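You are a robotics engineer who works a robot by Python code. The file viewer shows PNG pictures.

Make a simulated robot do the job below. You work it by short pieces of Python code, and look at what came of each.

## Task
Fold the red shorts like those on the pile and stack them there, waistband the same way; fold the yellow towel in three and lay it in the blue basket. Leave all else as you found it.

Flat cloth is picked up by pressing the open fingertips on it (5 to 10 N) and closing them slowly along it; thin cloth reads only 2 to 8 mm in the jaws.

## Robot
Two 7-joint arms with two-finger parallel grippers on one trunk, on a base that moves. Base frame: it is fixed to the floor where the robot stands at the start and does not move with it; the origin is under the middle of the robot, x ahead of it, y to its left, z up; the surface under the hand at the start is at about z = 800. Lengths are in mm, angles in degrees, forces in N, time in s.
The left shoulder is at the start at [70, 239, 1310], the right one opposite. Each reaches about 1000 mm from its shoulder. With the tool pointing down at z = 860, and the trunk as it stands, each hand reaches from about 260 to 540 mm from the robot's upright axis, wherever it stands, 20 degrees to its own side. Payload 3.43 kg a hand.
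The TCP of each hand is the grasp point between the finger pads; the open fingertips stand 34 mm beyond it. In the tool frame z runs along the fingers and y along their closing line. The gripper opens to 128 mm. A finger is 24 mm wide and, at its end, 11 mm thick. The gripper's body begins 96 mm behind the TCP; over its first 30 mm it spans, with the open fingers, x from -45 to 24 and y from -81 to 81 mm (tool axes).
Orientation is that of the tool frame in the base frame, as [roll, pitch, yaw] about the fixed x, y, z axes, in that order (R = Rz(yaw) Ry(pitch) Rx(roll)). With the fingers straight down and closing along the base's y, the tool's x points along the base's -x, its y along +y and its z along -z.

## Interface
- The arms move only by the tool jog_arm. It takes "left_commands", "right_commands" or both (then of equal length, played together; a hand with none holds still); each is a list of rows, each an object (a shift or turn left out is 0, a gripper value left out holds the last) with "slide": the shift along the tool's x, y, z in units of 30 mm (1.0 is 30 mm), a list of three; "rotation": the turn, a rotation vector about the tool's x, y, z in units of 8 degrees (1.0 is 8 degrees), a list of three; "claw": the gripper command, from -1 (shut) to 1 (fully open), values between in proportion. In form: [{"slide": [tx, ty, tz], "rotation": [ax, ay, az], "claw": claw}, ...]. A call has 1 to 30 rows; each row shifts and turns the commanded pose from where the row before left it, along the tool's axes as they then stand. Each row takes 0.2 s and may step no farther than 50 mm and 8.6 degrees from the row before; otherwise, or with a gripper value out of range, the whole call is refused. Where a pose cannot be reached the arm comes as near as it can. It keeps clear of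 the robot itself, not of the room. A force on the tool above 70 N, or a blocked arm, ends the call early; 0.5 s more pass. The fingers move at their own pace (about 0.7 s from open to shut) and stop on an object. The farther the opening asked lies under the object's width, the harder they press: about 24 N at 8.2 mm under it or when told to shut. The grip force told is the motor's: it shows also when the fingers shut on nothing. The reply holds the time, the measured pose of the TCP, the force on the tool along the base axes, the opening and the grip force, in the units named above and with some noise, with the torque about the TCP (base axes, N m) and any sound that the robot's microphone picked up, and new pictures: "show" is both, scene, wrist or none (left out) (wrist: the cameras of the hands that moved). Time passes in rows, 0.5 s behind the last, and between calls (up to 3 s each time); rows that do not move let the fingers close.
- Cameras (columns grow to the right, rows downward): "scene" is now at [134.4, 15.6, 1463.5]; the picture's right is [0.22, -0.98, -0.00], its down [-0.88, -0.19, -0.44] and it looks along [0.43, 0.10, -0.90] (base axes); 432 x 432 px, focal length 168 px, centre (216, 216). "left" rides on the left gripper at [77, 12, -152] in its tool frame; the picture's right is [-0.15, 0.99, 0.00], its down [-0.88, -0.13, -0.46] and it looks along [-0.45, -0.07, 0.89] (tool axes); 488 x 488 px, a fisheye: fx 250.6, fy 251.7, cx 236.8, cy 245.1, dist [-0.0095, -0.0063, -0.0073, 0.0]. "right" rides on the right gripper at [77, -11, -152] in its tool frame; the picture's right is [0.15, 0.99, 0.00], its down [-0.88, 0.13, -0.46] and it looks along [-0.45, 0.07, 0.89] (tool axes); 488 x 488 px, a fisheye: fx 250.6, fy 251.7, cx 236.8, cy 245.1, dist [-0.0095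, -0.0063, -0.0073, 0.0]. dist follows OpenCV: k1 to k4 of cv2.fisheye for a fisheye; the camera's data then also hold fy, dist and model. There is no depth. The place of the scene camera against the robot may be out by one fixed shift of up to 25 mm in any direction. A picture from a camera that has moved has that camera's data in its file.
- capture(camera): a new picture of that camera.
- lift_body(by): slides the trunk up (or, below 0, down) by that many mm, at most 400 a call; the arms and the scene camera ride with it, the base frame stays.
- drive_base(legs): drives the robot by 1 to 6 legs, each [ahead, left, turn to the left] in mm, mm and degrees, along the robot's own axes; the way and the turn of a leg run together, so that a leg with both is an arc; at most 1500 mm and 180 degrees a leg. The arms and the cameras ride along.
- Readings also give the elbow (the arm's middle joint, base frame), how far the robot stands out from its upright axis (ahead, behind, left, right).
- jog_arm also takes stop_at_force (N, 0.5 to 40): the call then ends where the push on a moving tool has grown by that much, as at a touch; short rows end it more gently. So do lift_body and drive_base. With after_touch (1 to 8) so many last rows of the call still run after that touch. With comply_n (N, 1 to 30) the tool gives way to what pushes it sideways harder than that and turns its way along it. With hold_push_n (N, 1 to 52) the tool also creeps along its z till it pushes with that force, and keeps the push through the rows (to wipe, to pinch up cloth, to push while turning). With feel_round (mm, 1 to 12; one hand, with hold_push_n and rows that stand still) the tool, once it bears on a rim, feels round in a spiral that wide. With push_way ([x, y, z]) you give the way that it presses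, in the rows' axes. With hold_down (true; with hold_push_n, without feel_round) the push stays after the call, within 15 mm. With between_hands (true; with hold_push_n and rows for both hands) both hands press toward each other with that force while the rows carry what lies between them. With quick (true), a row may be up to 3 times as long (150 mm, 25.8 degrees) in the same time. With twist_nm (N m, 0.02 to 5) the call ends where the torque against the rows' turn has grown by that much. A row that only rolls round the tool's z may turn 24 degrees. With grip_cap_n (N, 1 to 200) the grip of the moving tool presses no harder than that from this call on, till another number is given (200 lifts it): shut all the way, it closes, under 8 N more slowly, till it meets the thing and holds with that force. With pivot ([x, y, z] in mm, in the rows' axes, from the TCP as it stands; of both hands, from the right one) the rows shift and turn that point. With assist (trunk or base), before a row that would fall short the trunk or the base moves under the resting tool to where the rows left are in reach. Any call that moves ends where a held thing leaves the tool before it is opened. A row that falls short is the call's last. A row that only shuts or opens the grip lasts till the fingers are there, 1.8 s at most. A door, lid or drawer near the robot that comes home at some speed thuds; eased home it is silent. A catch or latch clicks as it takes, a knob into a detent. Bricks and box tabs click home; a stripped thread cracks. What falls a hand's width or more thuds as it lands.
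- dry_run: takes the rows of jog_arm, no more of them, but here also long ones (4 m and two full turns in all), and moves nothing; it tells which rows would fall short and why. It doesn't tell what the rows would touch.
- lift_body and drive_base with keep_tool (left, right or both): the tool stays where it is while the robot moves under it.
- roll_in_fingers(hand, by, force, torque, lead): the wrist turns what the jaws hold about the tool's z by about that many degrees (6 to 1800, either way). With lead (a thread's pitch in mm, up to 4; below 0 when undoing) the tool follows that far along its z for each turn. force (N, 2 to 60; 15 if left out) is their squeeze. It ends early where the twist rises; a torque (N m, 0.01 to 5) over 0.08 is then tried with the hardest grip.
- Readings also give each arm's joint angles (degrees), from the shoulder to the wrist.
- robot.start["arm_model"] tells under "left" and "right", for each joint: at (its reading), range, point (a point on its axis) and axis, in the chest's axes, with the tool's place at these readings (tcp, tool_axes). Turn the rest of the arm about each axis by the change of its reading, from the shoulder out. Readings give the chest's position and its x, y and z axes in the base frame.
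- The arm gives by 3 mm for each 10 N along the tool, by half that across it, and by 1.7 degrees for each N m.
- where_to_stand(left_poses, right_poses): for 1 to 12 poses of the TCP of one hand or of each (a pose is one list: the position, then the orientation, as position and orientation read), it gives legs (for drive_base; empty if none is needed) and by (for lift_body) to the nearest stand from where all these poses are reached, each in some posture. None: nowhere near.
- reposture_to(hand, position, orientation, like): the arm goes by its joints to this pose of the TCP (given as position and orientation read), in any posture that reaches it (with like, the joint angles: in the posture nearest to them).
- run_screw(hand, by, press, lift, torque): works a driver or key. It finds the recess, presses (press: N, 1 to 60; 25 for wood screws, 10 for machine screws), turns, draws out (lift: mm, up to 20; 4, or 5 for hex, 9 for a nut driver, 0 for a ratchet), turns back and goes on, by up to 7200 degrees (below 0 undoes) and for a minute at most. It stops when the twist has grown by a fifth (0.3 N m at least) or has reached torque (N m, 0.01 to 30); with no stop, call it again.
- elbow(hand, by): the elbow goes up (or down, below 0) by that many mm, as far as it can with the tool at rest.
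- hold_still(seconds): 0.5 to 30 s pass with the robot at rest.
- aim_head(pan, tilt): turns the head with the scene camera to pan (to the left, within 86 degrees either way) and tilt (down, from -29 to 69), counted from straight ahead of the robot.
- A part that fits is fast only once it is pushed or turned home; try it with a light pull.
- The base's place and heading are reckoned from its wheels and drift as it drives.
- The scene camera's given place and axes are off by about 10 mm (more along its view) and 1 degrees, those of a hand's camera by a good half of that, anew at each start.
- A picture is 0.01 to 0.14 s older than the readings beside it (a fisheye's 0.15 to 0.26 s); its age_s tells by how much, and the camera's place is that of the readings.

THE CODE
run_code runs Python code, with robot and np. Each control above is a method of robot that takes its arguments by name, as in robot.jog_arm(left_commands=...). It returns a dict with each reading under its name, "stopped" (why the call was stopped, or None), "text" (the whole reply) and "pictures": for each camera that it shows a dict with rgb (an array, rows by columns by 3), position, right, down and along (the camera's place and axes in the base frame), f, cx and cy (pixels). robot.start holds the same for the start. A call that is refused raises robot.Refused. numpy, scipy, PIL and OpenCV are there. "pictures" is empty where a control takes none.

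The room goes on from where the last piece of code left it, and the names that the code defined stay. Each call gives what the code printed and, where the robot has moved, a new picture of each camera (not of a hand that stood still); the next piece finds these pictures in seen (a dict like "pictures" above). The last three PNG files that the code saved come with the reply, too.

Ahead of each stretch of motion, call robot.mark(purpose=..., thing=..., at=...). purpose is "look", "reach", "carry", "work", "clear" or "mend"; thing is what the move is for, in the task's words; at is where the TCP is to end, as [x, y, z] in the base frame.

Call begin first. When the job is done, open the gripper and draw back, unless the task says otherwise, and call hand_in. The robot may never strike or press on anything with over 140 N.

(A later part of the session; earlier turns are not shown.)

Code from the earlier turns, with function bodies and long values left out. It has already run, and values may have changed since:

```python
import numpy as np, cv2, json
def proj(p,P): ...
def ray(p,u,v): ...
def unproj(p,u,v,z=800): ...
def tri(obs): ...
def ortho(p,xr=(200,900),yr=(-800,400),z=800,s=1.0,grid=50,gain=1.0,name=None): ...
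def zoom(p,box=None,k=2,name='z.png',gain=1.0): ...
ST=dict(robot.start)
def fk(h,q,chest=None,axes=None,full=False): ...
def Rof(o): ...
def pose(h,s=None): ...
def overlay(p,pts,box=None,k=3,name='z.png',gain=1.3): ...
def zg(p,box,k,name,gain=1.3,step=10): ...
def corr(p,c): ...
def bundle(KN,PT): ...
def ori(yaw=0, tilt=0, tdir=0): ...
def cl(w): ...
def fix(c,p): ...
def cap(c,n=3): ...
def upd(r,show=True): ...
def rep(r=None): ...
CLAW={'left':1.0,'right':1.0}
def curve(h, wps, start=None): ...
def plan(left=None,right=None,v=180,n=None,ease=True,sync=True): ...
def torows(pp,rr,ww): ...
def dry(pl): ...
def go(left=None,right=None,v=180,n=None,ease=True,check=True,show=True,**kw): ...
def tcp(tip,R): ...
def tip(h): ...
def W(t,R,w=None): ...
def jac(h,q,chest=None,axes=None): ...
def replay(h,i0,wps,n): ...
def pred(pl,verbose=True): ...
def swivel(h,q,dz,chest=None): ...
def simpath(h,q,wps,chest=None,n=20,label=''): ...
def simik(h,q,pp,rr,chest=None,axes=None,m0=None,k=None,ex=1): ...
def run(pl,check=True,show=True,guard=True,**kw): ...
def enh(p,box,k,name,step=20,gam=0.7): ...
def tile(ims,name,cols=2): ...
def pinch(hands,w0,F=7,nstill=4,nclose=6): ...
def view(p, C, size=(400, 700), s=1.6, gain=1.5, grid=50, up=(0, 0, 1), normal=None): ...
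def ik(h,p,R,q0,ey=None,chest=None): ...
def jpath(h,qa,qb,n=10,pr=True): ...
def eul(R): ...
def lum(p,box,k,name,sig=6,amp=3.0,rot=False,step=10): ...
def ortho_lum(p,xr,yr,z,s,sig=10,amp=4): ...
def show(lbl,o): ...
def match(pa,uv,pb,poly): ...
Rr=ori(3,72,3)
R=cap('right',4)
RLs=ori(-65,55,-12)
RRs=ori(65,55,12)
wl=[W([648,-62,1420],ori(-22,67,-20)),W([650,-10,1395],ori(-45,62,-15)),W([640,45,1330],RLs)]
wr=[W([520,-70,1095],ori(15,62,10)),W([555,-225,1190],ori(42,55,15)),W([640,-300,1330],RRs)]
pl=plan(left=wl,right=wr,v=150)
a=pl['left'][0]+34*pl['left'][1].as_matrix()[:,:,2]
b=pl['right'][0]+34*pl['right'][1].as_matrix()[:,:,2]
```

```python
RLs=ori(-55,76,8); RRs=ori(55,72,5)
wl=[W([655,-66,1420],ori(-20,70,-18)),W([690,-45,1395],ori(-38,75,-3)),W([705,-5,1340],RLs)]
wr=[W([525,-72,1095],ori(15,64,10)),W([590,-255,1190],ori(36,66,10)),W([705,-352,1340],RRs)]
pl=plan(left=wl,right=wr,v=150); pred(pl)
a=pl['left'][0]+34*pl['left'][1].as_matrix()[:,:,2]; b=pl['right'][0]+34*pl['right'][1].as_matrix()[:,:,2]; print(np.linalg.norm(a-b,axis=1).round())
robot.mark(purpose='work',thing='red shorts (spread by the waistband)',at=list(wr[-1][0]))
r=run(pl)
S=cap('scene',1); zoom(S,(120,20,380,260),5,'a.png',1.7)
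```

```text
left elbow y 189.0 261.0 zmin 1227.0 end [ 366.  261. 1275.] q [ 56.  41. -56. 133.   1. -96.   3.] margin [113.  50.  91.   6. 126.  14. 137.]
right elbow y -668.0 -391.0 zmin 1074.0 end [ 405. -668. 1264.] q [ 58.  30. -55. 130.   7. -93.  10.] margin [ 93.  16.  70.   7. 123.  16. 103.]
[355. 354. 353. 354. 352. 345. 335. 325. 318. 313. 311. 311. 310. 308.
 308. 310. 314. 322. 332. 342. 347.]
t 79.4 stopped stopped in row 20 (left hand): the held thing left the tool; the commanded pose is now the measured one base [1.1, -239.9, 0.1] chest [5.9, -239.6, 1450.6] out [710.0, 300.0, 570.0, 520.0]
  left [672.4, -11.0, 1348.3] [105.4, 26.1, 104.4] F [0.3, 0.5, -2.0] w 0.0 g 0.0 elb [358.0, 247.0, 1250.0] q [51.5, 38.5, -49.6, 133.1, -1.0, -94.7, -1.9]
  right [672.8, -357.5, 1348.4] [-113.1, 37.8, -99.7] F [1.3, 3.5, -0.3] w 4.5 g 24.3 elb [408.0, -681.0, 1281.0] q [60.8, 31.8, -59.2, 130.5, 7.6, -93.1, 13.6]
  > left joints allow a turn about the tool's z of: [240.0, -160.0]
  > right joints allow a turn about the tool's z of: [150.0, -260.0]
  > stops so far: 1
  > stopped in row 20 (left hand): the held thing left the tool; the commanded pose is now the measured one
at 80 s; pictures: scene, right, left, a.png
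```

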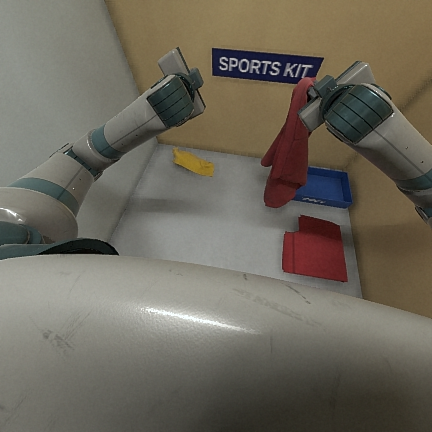

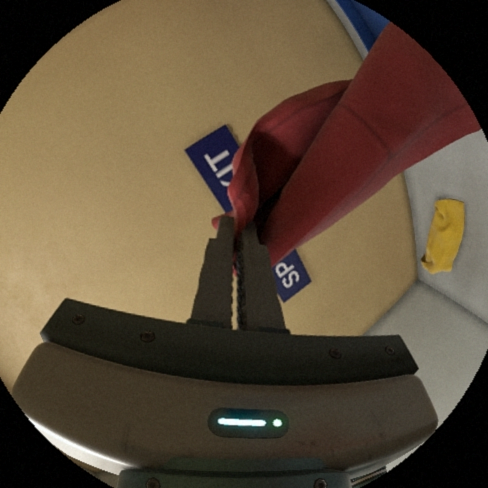

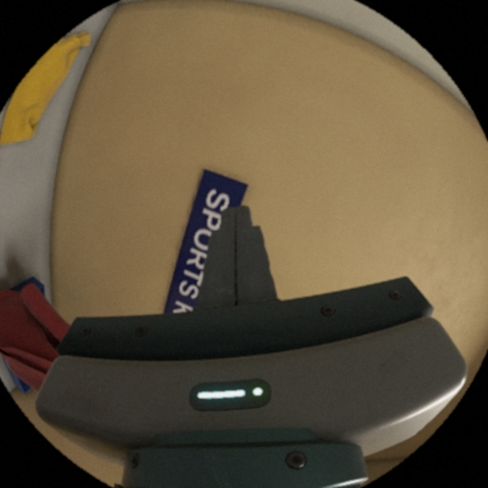

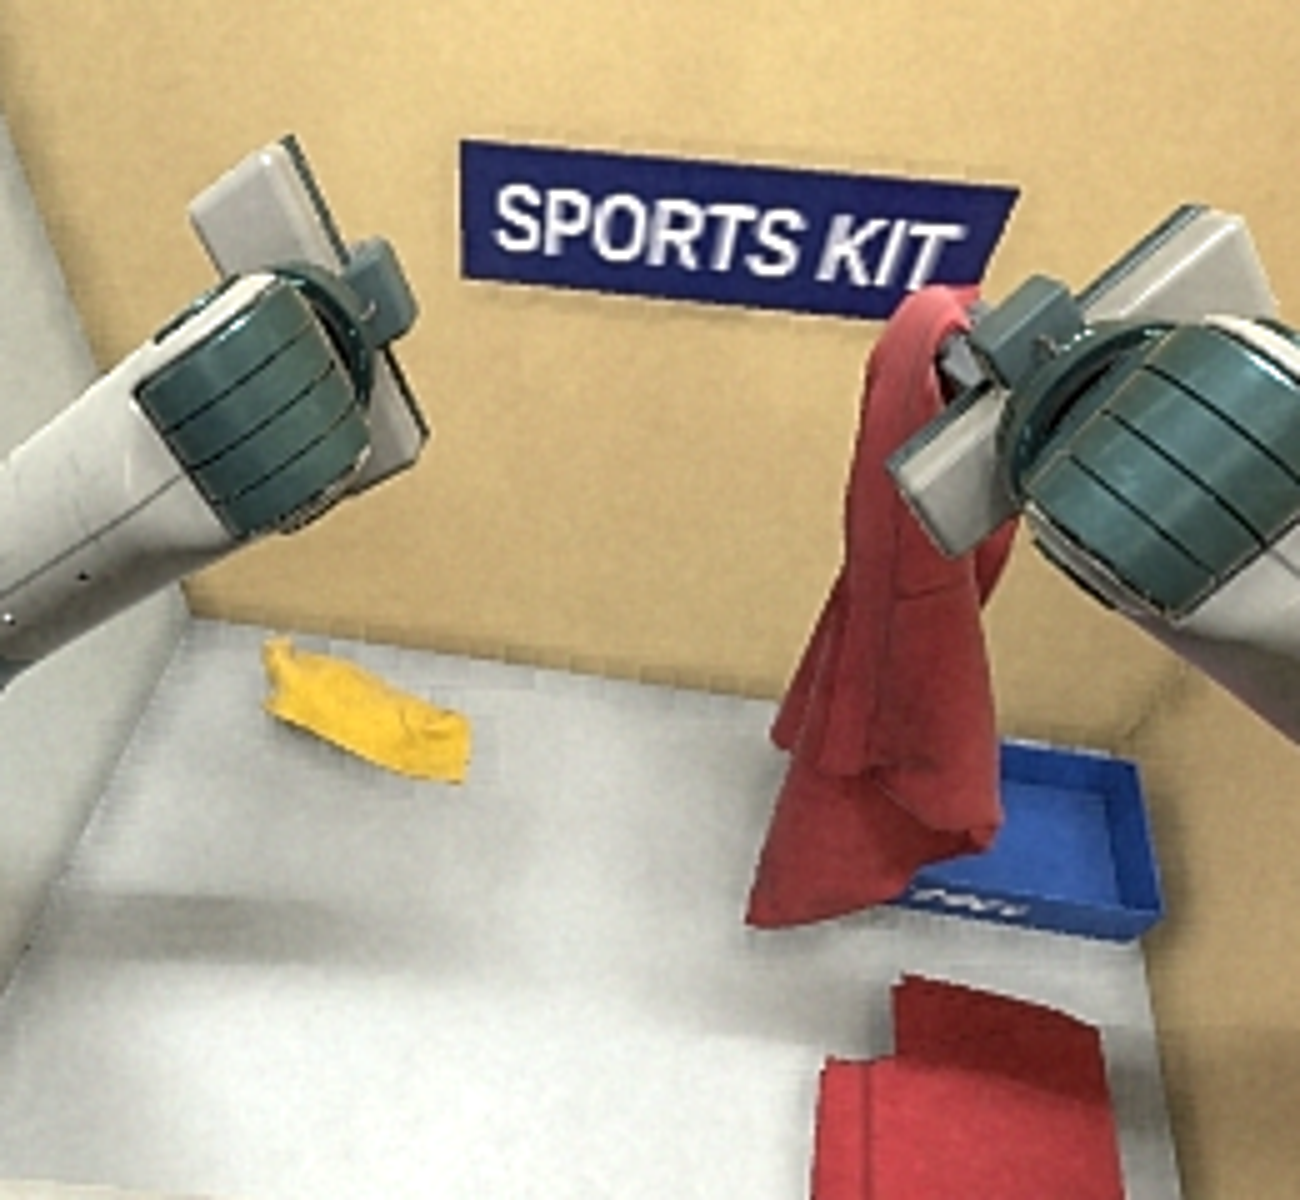

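```python
r=upd(robot.hold_still(seconds=2),False)
S7=cap('scene',3); R7=cap('right',3)
lum(S7,(250,65,335,215),7,'a.png',sig=4); zoom(S7,(250,65,335,215),7,'b.png',2.2); lum(R7,(200,0,488,290),4,'c.png')
```

```text
at 86 s; pictures: scene, a.png, b.png, c.png
```

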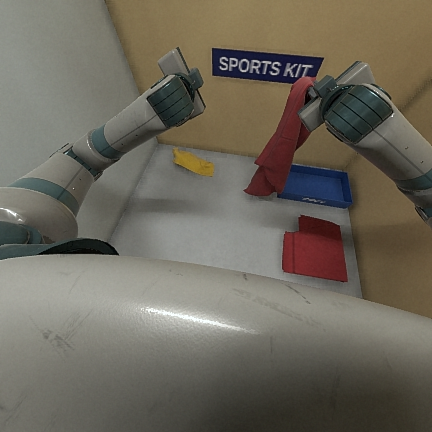

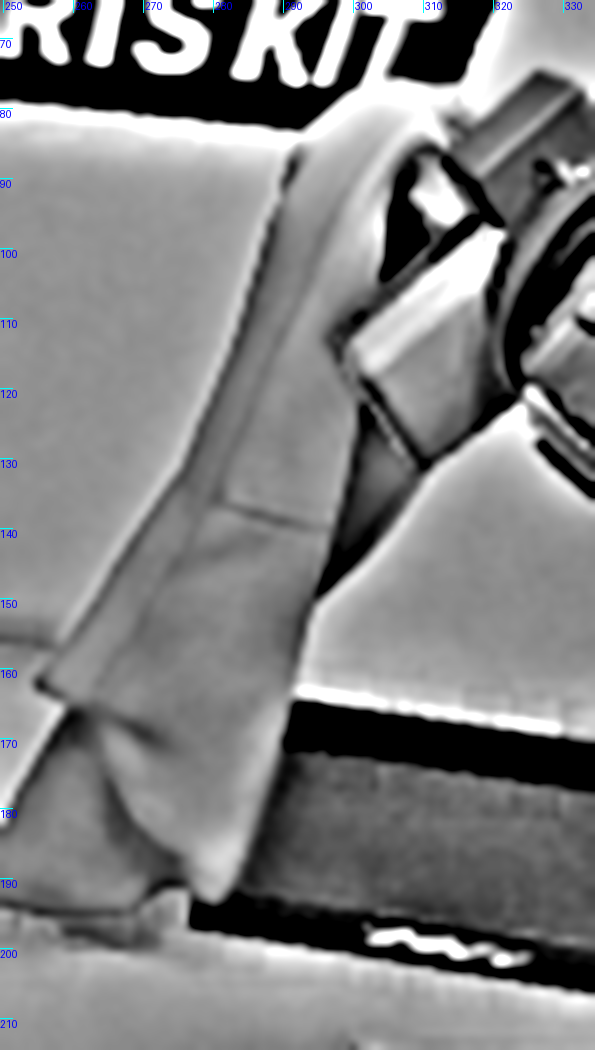

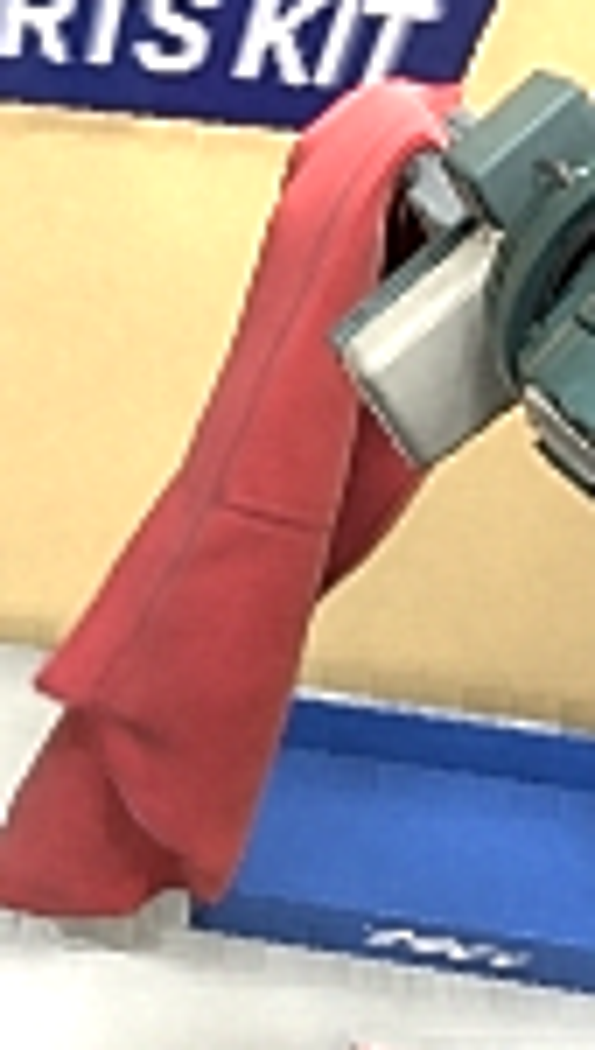

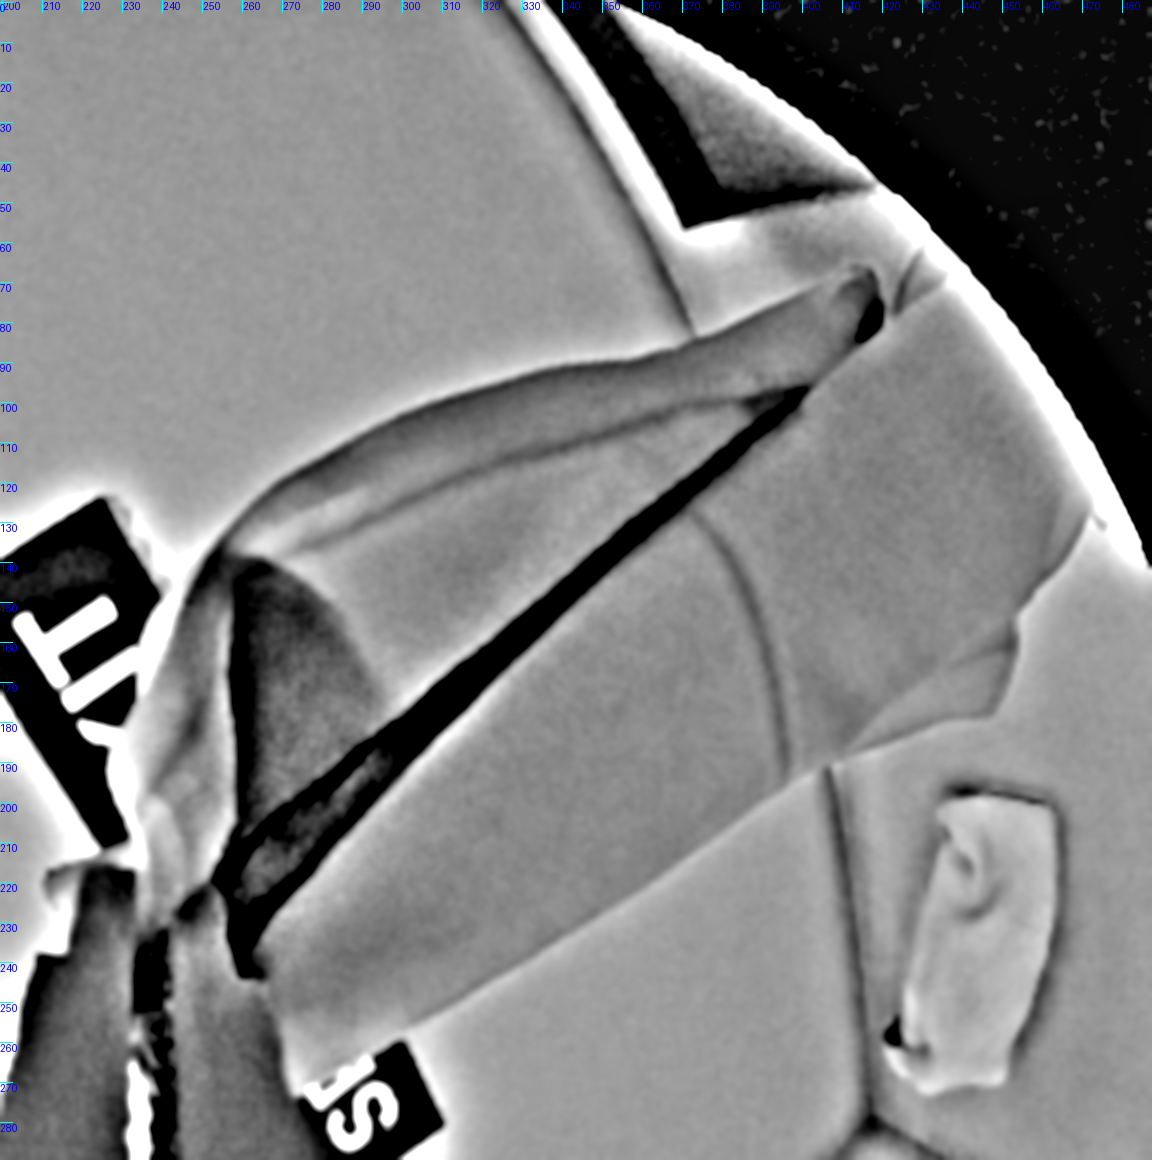

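```python
S7=cap('scene',5); R7=cap('right',5); L7=cap('left',5)
zg(R7,(400,110,488,200),8,'a.png',2.0); zg(S7,(240,120,300,200),9,'b.png',2.2); zg(L7,(0,250,100,410),6,'c.png',2.0)
g=tip('right')
for lbl,a,b in[('corner',(254.5,162.3),(447.5,178)),('line end',(263,165.5),(453,157)),('T',(281,135.5),(397,193)),('seam',(296.5,140),(373,128))]:
    X,e=tri([(S7,*a),(R7,*b)]); print(lbl,X.round(),np.round(e,1),np.linalg.norm(X-g).round())
```

```text
corner [ 680. -251. 1052.] [3.1 3.1] 305.0
line end [ 664. -288. 1057.] [2.6 2.6] 291.0
T [ 662. -315. 1204.] [2.2 2.2] 145.0
seam [ 677. -373. 1190.] [2.5 2.5] 151.0
at 87 s; pictures: a.png, b.png, c.png
```

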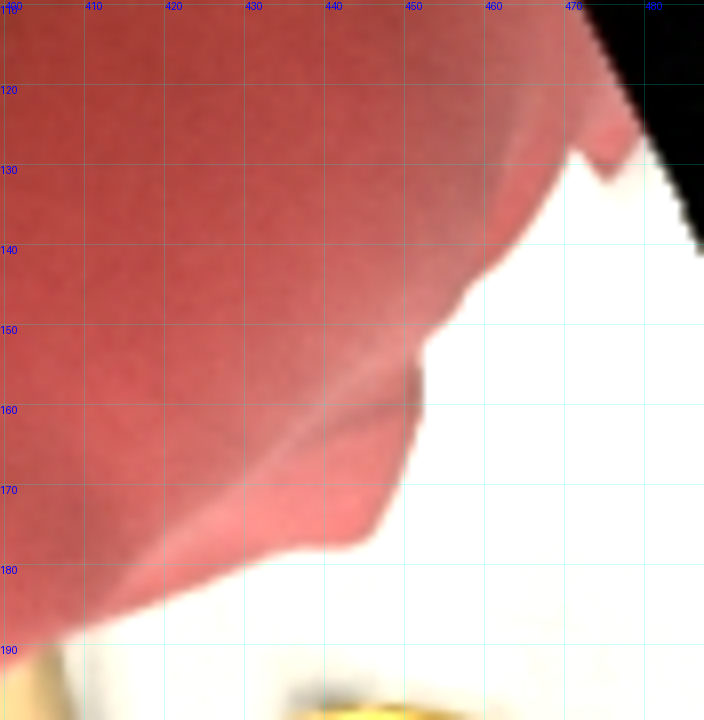

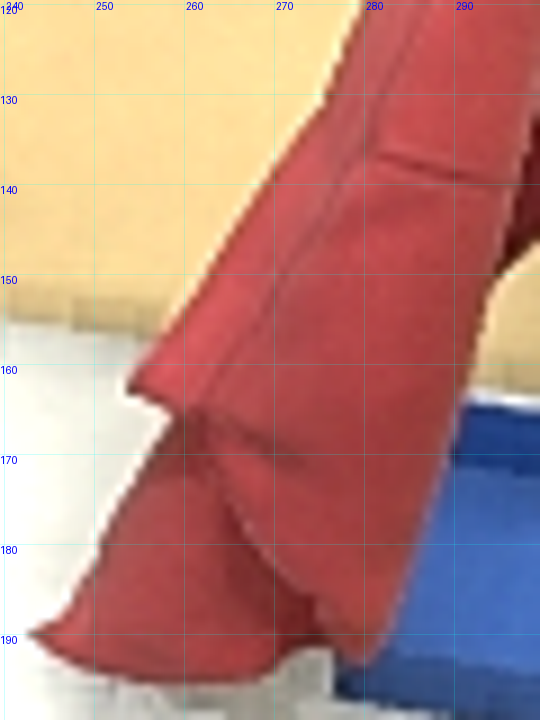

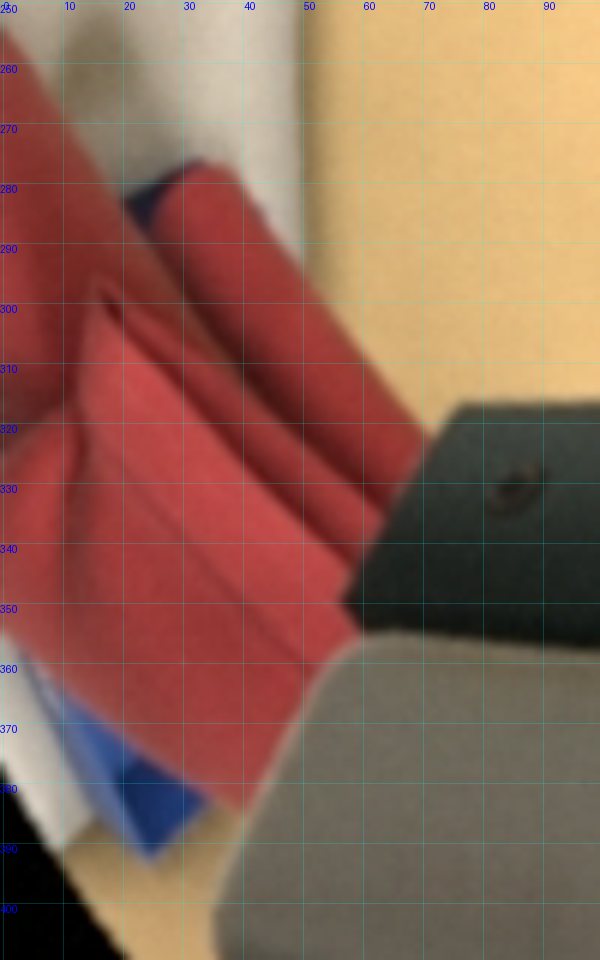

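```python
Rl=ori(-95,72,-95)
wl=[W([735,-110,1220],ori(-75,68,-45),50),W([690,-195,1102],Rl,55)]
pl=plan(left=wl,v=190); pred(pl)
robot.mark(purpose='mend',thing='red shorts, waistband corner that slipped out',at=list(tcp([672,-286,1077],Rl)))
r=run(pl)
L8=cap('left',5); S8=cap('scene',3); R8=cap('right',3)
zg(L8,(150,110,330,330),5,'a.png',2.0)
```

```text
left elbow y 179.0 300.0 zmin 1228.0 end [ 392.  179. 1228.] q [ 53.  28. -56.  62. 127. -70. -87.] margin [112.  51.  88.  11.  37.  23.  85.]
left elbow y 179.0 300.0 zmin 1228.0 end [ 392.  179. 1228.] q [ 53.  28. -56.  62. 127. -70. -87.] margin [112.  51.  88.  11.  37.  23.  85.]
Traceback (most recent call last):
  File "code49", line 6, in <module>
    r=run(pl)
  File "code20", line 9, in run
    pred(pl); raise RuntimeError('elbow too near the wall or table')
              ^^^^^^^^^^^^^^^^^^^^^^^^^^^^^^^^^^^^^^^^^^^^^^^^^^^^^^
RuntimeError: elbow too near the wall or table
at 87 s; pictures: none, as the robot has not moved
```

```python
q0=np.array(ST['left_joint angles'])
for dz in(0,-35):
  q=swivel('left',q0,dz); print(dz,jac('left',q)[3][3].round(),q.round())
  for mid in[W([735,-110,1220],ori(-75,68,-45)),W([760,-130,1220],ori(-70,65,-25)),W([740,-150,1170],ori(-70,60,-25)),W([720,-150,1170],ori(-70,55,-15))]:
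    q2=simpath('left',q,[mid,W([690,-195,1102],Rl)],n=18)
```

```text
0 [ 358.  248. 1248.] [ 52.  38. -50. 133.  -1. -95.  -2.]
 left elbow y 172.0 298.0 zmin 1228.0 end [ 396.  172. 1228.] q [ 53.  27. -55.  60. 127. -71. -88.] margin [112.  50.  88.  12.  37.  27.  84.]
 left elbow y 171.0 253.0 zmin 1223.0 end [ 395.  171. 1226.] q [ 53.  27. -54.  60. 126. -71. -88.] margin [114.  50.  85.  14.  38.  27.  84.]
 left elbow y 171.0 249.0 zmin 1205.0 end [ 395.  171. 1225.] q [ 52.  27. -54.  60. 126. -71. -88.] margin [112.  50.  85.  14.  38.  25.  84.]
 left elbow y 161.0 237.0 zmin 1203.0 end [ 391.  161. 1213.] q [ 50.  25. -48.  60. 120. -74. -86.] margin [113.  48.  92.  13.  44.  22.  86.]
-35 [ 351.  224. 1213.] [ 46.  34. -42. 133.  -3. -94.  -9.]
 left elbow y 158.0 275.0 zmin 1208.0 end [ 389.  158. 1209.] q [ 50.  25. -46.  60. 119. -75. -85.] margin [107.  48. 101.  12.  45.  26.  87.]
 left elbow y 158.0 233.0 zmin 1192.0 end [ 389.  158. 1209.] q [ 50.  25. -46.  60. 118. -75. -85.] margin [109.  48.  97.  14.  46.  26.  87.]
 left elbow y 158.0 229.0 zmin 1173.0 end [ 389.  158. 1208.] q [ 49.  25. -46.  60. 118. -75. -85.] margin [107.  48.  97.  14.  46.  25.  87.]
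 left elbow y 147.0 214.0 zmin 1172.0 end [ 385.  147. 1197.] q [ 48.  23. -40.  60. 113. -78. -84.] margin [107.  46. 100.  13.  51.  22.  88.]
at 87 s; pictures: none, as the robot has not moved
```

```python
wl=[W([728,-135,1180],ori(-70,56,-17),50),W([690,-195,1102],Rl,55)]
pl=plan(left=wl,v=190); pred(pl)
robot.mark(purpose='mend',thing='red shorts, waistband corner that slipped out',at=list(tcp([672,-286,1077],Rl)))
r=run(pl)
L8=cap('left',5); S8=cap('scene',3); R8=cap('right',3)
zg(L8,(150,110,330,330),5,'a.png',2.0)
```

```text
left elbow y 168.0 244.0 zmin 1211.0 end [ 387.  168. 1213.] q [ 50.  26. -48.  62. 121. -73. -85.] margin [113.  49.  92.  12.  43.  21.  87.]
t 90.6 stopped None base [1.1, -239.9, 0.1] chest [6.4, -239.6, 1449.8] out [770.0, 300.0, 490.0, 520.0]
  left [692.9, -162.2, 1112.4] [-179.8, 72.1, 85.2] F [1.7, -0.2, 2.1] w 55.0 g 0.0 elb [384.0, 162.0, 1206.0] q [48.9, 25.3, -45.1, 61.8, 118.2, -74.6, -84.3]
  right [672.4, -357.0, 1348.4] [-113.1, 37.9, -99.7] F [1.5, 4.0, -0.6] w 4.5 g 23.5 elb [409.0, -681.0, 1280.0] q [60.9, 31.8, -59.2, 130.7, 7.7, -93.3, 13.7]
  > left joints allow a turn about the tool's z of: [90.0, -270.0]
  > stops so far: 1
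at 91 s; pictures: scene, left, a.png
```

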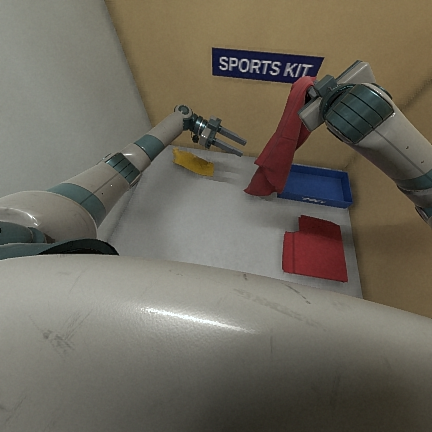

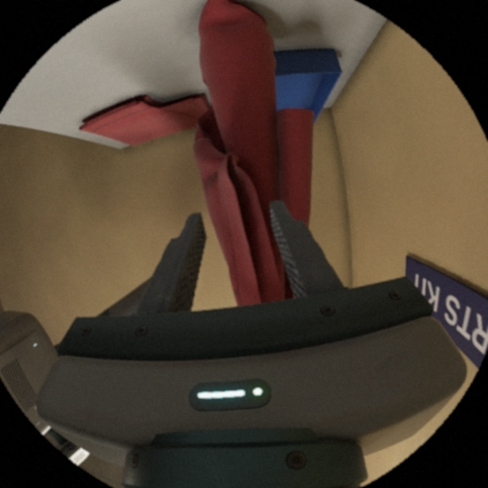

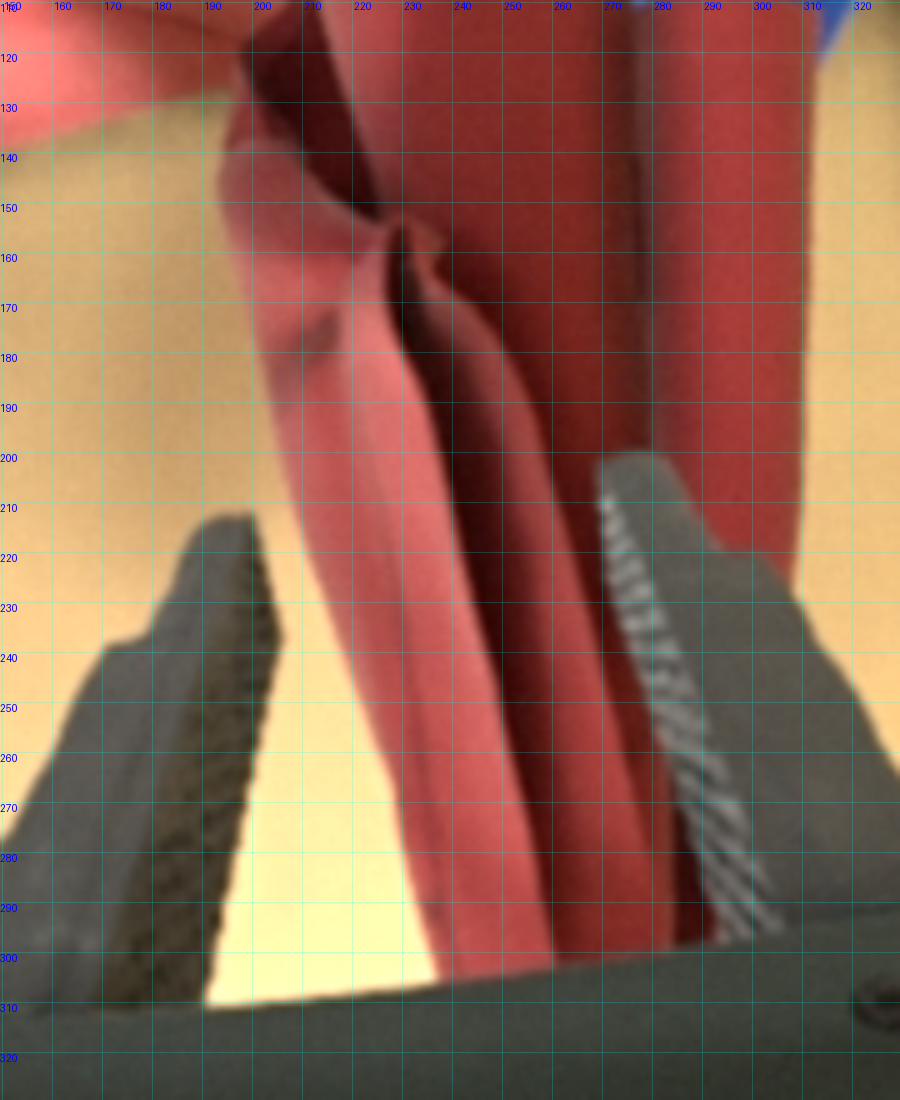

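```python
X,e=tri([(L8,230,153),(S8,253.8,162.6),(R8,446,177)]); print(X.round(),np.round(e,1)); X2,e=tri([(L8,230,153),(S8,253.8,162.6)]); print(X2.round(),e)
def onplane(p,uv,P0,n):
    d=ray(p,*uv); return p['position']+d*((np.array(P0)-p['position'])@n)/(d@n)
for uv in[(229,178),(238,200),(244,230),(248,178),(258,200),(268,230),(215,178),(222,210)]:
    print(uv,onplane(L8,uv,X,np.array([0,1,0.2])).round(),onplane(L8,uv,X+[0,-35,0],np.array([0,1,0.2])).round())
```

```text
[ 687. -247. 1041.] [3.  3.8 5.3]
[ 685. -250. 1039.] [np.float64(0.9822381523179763), np.float64(0.982238152317953)]
(229, 178) [ 679. -252. 1063.] [ 675. -286. 1060.]
(238, 200) [ 685. -256. 1087.] [ 681. -291. 1087.]
(244, 230) [ 686. -263. 1120.] [ 682. -299. 1124.]
(248, 178) [ 699. -252. 1066.] [ 696. -286. 1063.]
(258, 200) [ 706. -257. 1090.] [ 704. -292. 1090.]
(268, 230) [ 712. -264. 1123.] [ 711. -299. 1128.]
(215, 178) [ 665. -251. 1061.] [ 658. -285. 1057.]
(222, 210) [ 666. -258. 1095.] [ 660. -293. 1096.]
at 91 s; pictures: none, as the robot has not moved
```

```python
Rl=ori(-102,76,-102)
r=go(left=[W([689,-238,1080],Rl,56),W([680,-286,1068],Rl,56)],v=110,show=False)
L=cap('left',1); zoom(L,(130,80,350,330),3,'a.png',2.0)
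r=upd(robot.jog_arm(left_commands=[{'claw':cl(w)} for w in(36,18,0,0)])); CLAW['left']=-1
L=cap('left',2); zoom(L,(130,80,350,330),3,'b.png',2.0)
```

```text
t 96.0 stopped None base [1.1, -239.9, 0.1] chest [6.6, -240.3, 1450.4] out [780.0, 300.0, 400.0, 520.0]
  left [687.2, -253.6, 1076.1] [-178.9, 75.7, 79.2] F [1.5, -0.1, 3.0] w 3.2 g 24.0 elb [413.0, 71.0, 1202.0] q [51.1, 12.9, -47.4, 46.1, 118.9, -79.1, -94.4]
  right [672.7, -357.7, 1348.2] [-113.1, 37.9, -99.7] F [1.4, 4.0, -0.5] w 4.5 g 23.8 elb [409.0, -681.0, 1281.0] q [60.8, 31.8, -59.2, 130.7, 7.6, -93.2, 13.7]
  > left joints allow a turn about the tool's z of: [80.0, -280.0]
  > stops so far: 1
at 96 s; pictures: scene, left, a.png, b.png
```

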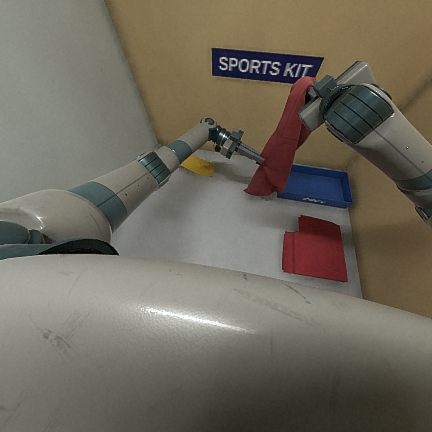

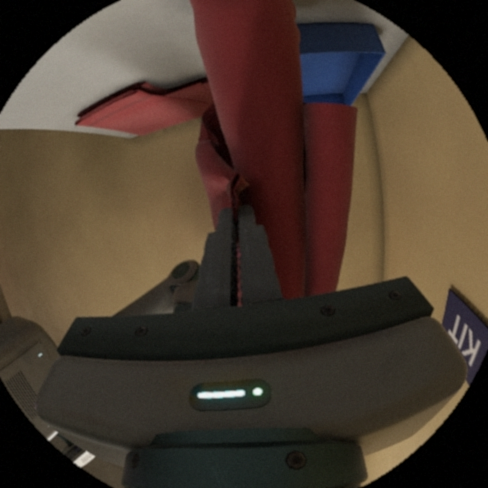

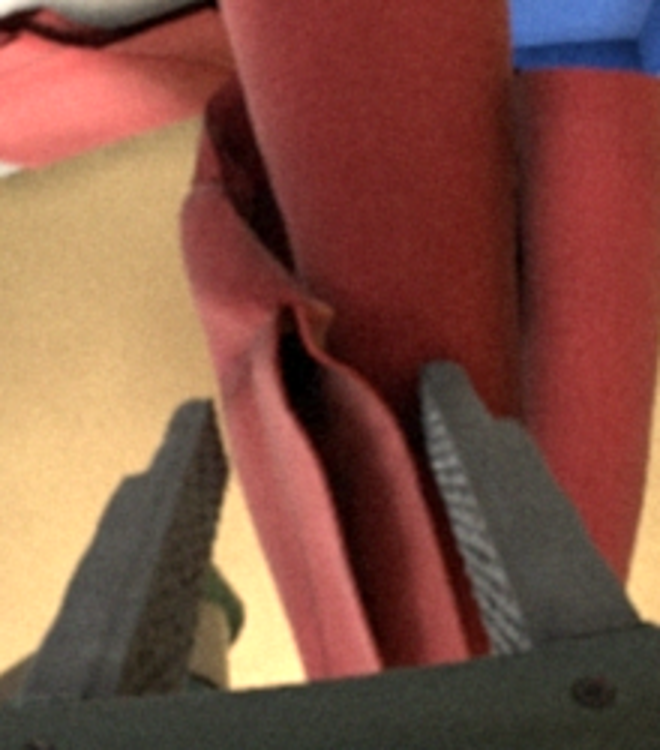

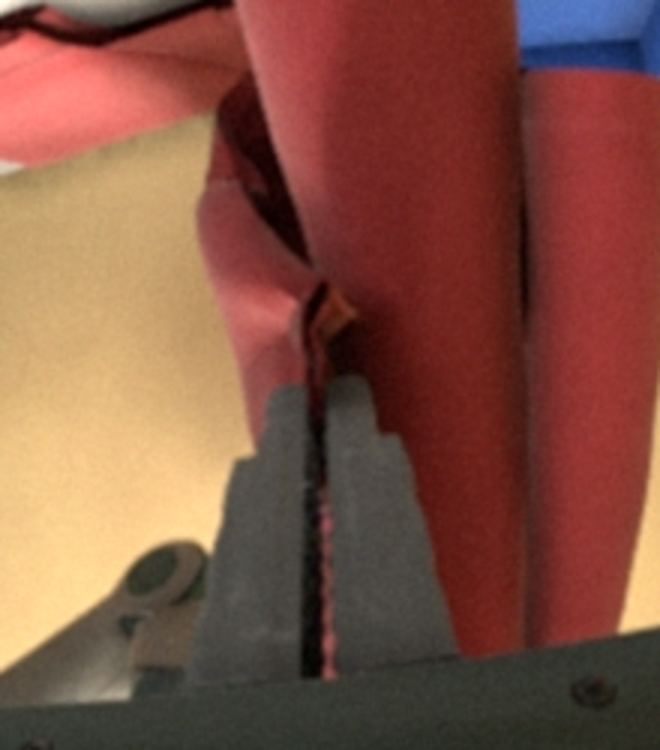

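```python
q0=np.array(ST['left_joint angles']); qr=np.array(ST['right_joint angles'])
RLs=ori(-72,68,0); RRs=ori(72,68,0)
wl=[W([715,-150,1125],ori(-85,58,-55)),W([735,-20,1240],ori(-78,58,-15)),W([725,40,1335],RLs)]
wr=[W([710,-325,1340],ori(60,71,4)),W([720,-280,1338],ori(66,70,2)),W([725,-245,1335],RRs)]
def lay(s,y): return [W([690,y,1250],ori(s*75,62,0)),W([560,y,1040],ori(s*78,45,0)),W([420,y,890],ori(s*80,35,0)),W([310,y,825],ori(s*80,30,0))]
for dz in(0,-15,-30):
  q=swivel('left',q0,dz); print(dz,jac('left',q)[3][3].round(),q.round())
  q2=simpath('left',q,wl,n=16); simpath('left',q2,lay(-1,45),n=16,label='   lay')
q2=simpath('right',qr,wr,n=16); simpath('right',q2,lay(1,-250),n=16,label='   lay')
```

```text
0 [ 414.   72. 1202.] [ 51.  13. -47.  46. 119. -79. -94.]
 left elbow y 111.0 318.0 zmin 1191.0 end [ 326.  318. 1312.] q [ 58.  51. -50. 127.  21. -80. -11.] margin [112.  41.  91.  17.  48.  35.  83.]
   lay left elbow y 326.0 348.0 zmin 1194.0 end [  94.  344. 1194.] q [  3.  57. -75. 127. -15. -68.   8.] margin [ 69.  76.  72.  11. 144.  36. 161.]
-15 [ 407.   55. 1188.] [ 48.  10. -36.  46. 108. -84. -92.]
 left elbow y 88.0 285.0 zmin 1164.0 end [ 327.  285. 1255.] q [ 48.  44. -36. 127.  19. -84. -23.] margin [104.  37. 108.  17.  59.  31.  85.]
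   lay left elbow y 294.0 328.0 zmin 1173.0 end [  31.  328. 1175.] q [-12.  53. -55. 127. -13. -65.  -5.] margin [ 54.  69.  92.  11. 145.  32. 150.]
-30 [ 398.   24. 1173.] [ 46.   5. -19.  46.  92. -91. -91.]
 left elbow y 47.0 213.0 zmin 1118.0 end [ 332.  213. 1183.] q [ 40.  31. -19. 127.  16. -89. -40.] margin [ 96.  31. 127.  17.  74.  26.  86.]
   lay left elbow y 223.0 261.0 zmin 1107.0 end [ -74.  259. 1140.] q [-30.  39. -27. 127.  -8. -60. -30.] margin [ 36.  56. 120.  11. 148.  27. 132.]
 right elbow y -673.0 -567.0 zmin 1283.0 end [ 475. -567. 1334.] q [  72.   16.  -72.  116.    9. -102.    2.] margin [ 98.  39.  75.  14. 155.  13. 159.]
   lay right elbow y -586.0 -574.0 zmin 1079.0 end [ 262. -576. 1079.] q [  28.   17. -106.  116.   -6. -100.   24.] margin [ 94.  40.  41.  22. 155.  11. 148.]
at 96 s; pictures: none, as the robot has not moved
```

```python
robot.mark(purpose='work',thing='red shorts (spread by the waistband)',at=list(wl[-1][0]))
r=upd(robot.elbow(hand='left',by=-35))
wl=[W([715,-150,1125],ori(-85,58,-55)),W([735,-25,1240],ori(-78,58,-15)),W([725,38,1335],RLs)]
pl=plan(left=wl,right=wr,v=150); pred(pl)
a=pl['left'][0]+34*pl['left'][1].as_matrix()[:,:,2]; b=pl['right'][0]+34*pl['right'][1].as_matrix()[:,:,2]; print(np.linalg.norm(a-b,axis=1).round())
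r=run(pl)
S=cap('scene',1); zoom(S,(120,20,380,260),5,'a.png',1.7)
```

```text
t 97.9 stopped None base [1.1, -239.9, 0.1] chest [6.5, -240.7, 1451.2] out [780.0, 300.0, 320.0, 520.0]
  left [686.9, -254.1, 1075.9] [-178.7, 75.7, 79.3] F [1.0, -0.8, 2.7] w 3.2 g 24.3 elb [395.0, 11.0, 1171.0] q [45.0, 2.6, -13.8, 45.9, 87.2, -93.7, -91.1]
  right [672.6, -358.1, 1348.2] [-113.1, 37.9, -99.7] F [1.4, 4.2, -0.7] w 4.5 g 23.7 elb [408.0, -681.0, 1281.0] q [60.8, 31.8, -59.3, 130.7, 7.5, -93.1, 13.7]
  > stops so far: 1
left elbow y 17.0 184.0 zmin 1105.0 end [ 335.  184. 1166.] q [ 38.  27. -14. 128.  14. -91. -45.] margin [ 95.  26. 132.  16.  78.  22.  83.]
right elbow y -680.0 -566.0 zmin 1282.0 end [ 476. -566. 1340.] q [  73.   16.  -73.  117.   10. -103.    3.] margin [ 97.  39.  74.  13. 154.  12. 158.]
[280. 281. 282. 283. 283. 282. 281. 279. 278. 277. 277. 276. 274. 273.
 272. 273. 274. 275. 278. 281. 283.]
t 103.4 stopped None base [1.1, -239.9, 0.1] chest [6.1, -238.7, 1450.3] out [730.0, 300.0, 490.0, 400.0]
  left [692.1, 39.4, 1347.3] [112.8, 16.9, 97.0] F [0.2, 0.4, -3.3] w 3.2 g 24.0 elb [332.0, 175.0, 1159.0] q [37.3, 25.2, -13.2, 128.7, 13.6, -91.5, -46.5]
  right [693.0, -243.2, 1347.3] [-113.0, 16.4, -97.0] F [1.2, 3.8, 0.5] w 4.5 g 23.7 elb [472.0, -562.0, 1326.0] q [71.3, 15.2, -70.5, 116.8, 8.1, -103.4, 0.7]
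  > left joints allow a turn about the tool's z of: [220.0, -110.0]
  > right joints allow a turn about the tool's z of: [150.0, -250.0]
  > stops so far: 1
at 104 s; pictures: scene, right, left, a.png
```

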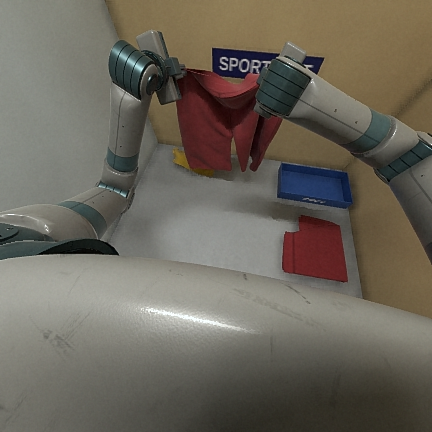

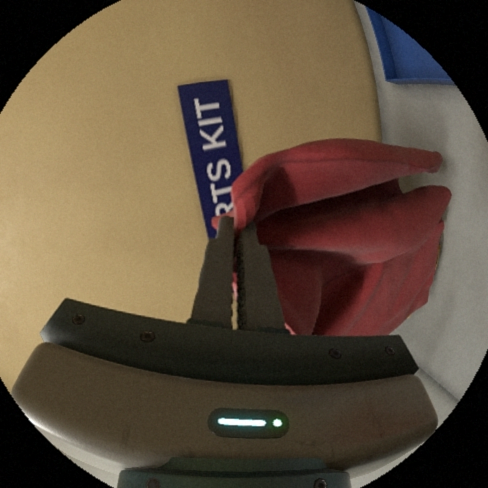

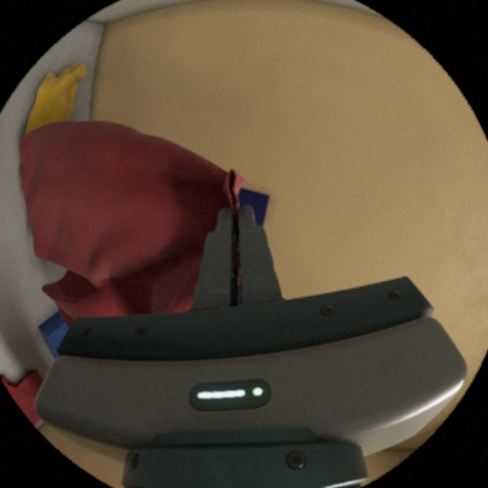

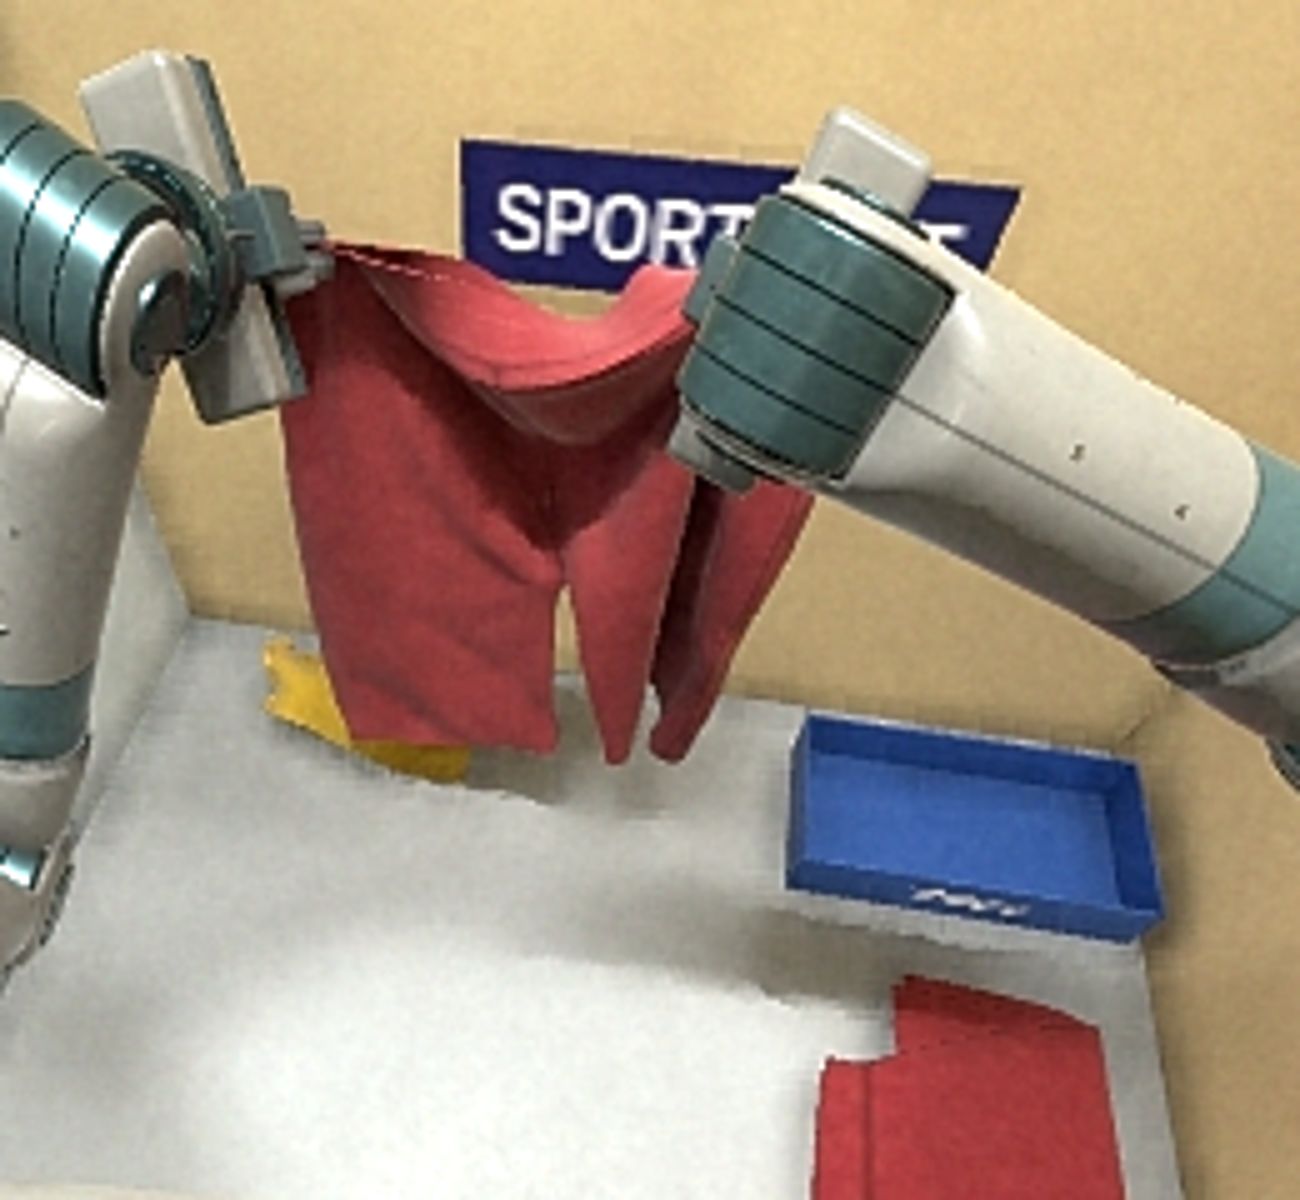

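```python
r=go(left=[W(tip('left')+[0,18,0],RLs)],right=[W(tip('right')+[0,-26,0],RRs)],n=5,ease=False,stop_at_force=3)
r=upd(robot.hold_still(seconds=1.0))
S=cap('scene',1); zoom(S,(150,30,320,200),6,'a.png',1.7); print(np.linalg.norm(tip('left')-tip('right')))
```

```text
t 108.9 stopped stopped in row 5 (right hand): the force on the tool changed by as much as was asked; the commanded pose now lies on the row's line, as far along as the tool got base [1.1, -239.9, 0.1] chest [6.2, -238.5, 1450.3] out [730.0, 300.0, 500.0, 420.0]
  left [692.5, 54.0, 1347.5] [113.1, 16.9, 96.8] F [0.1, -1.7, -3.2] w 3.2 g 24.6 elb [326.0, 187.0, 1162.0] q [36.8, 26.9, -11.5, 128.2, 16.1, -90.4, -47.0]
  right [693.3, -265.2, 1347.0] [-113.0, 16.4, -97.0] F [1.5, 5.9, 0.1] w 4.5 g 24.4 elb [466.0, -584.0, 1324.0] q [70.7, 18.2, -69.6, 118.9, 8.8, -102.5, 0.1]
  > left joints allow a turn about the tool's z of: [220.0, -120.0]
  > right joints allow a turn about the tool's z of: [150.0, -250.0]
  > stops so far: 1
  > stopped in row 5 (right hand): the force on the tool changed by as much as was asked; the commanded pose now lies on the row's line, as far along as the tool got
t 110.0 stopped None base [1.1, -239.9, 0.1] chest [6.1, -238.7, 1450.3] out [730.0, 300.0, 500.0, 420.0]
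  left [692.4, 53.6, 1347.8] [113.0, 17.0, 96.8] F [0.0, -1.6, -3.0] w 3.2 g 24.3 elb [327.0, 187.0, 1162.0] q [36.8, 26.8, -11.5, 128.2, 16.1, -90.5, -47.0]
  right [693.3, -265.3, 1347.5] [-113.0, 16.4, -97.0] F [1.4, 5.6, 0.2] w 4.5 g 24.4 elb [467.0, -584.0, 1324.0] q [70.7, 18.2, -69.5, 118.8, 8.8, -102.5, 0.1]
  > stops so far: 1
318.8415786952504
at 110 s; pictures: scene, right, left, a.png
```

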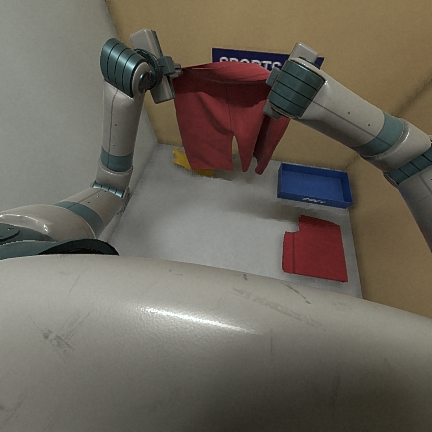

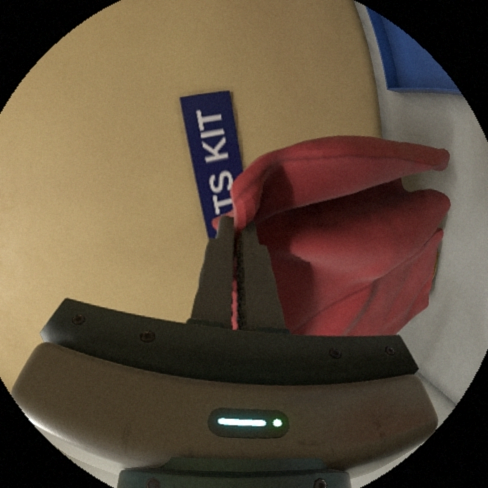

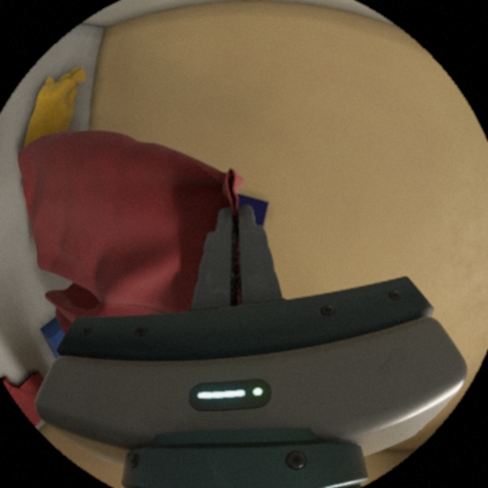

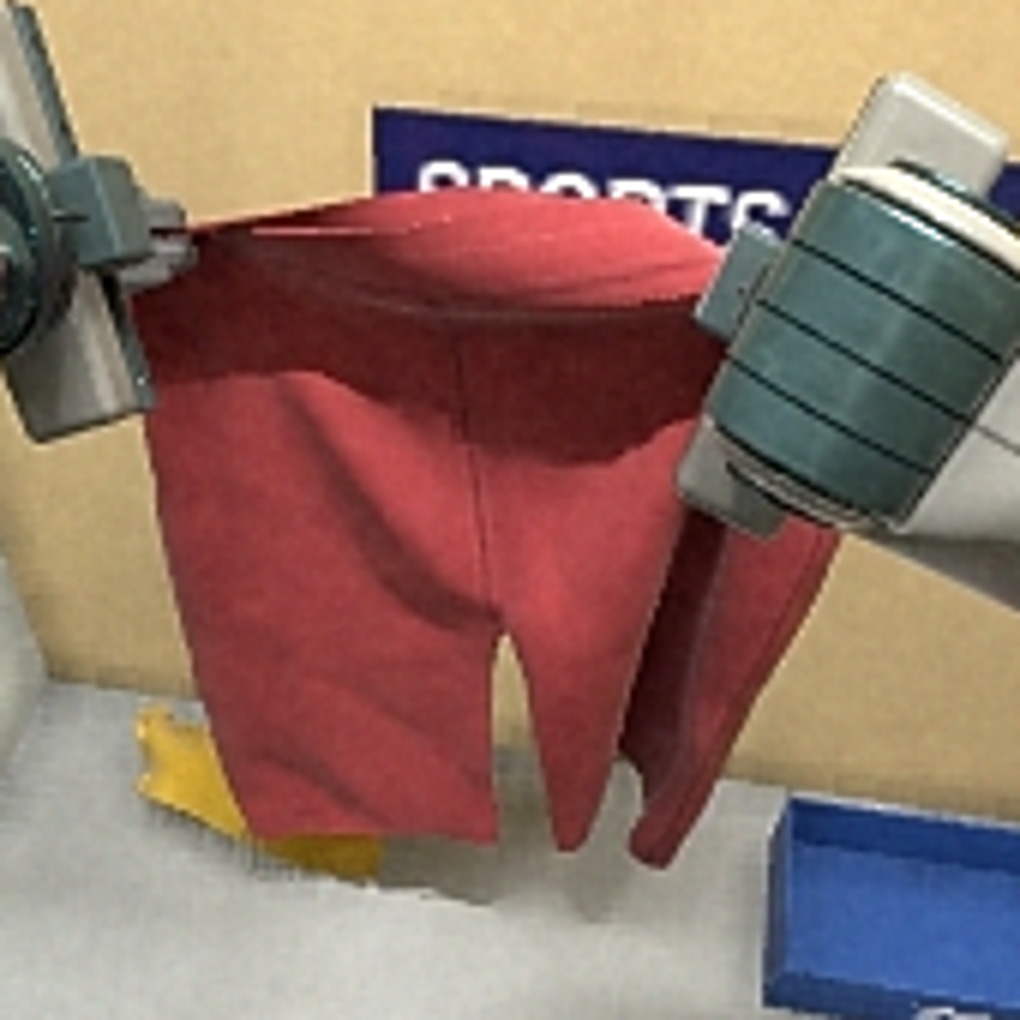

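```python
S9=cap('scene',2); L9=cap('left',2); R9=cap('right',2)
zg(S9,(170,130,290,190),9,'a.png',1.8); zg(L9,(0,110,130,340),4.5,'b.png',2.0); zg(R9,(370,120,488,340),4.5,'c.png',2.0)
```

```text
at 111 s; pictures: a.png, b.png, c.png
```

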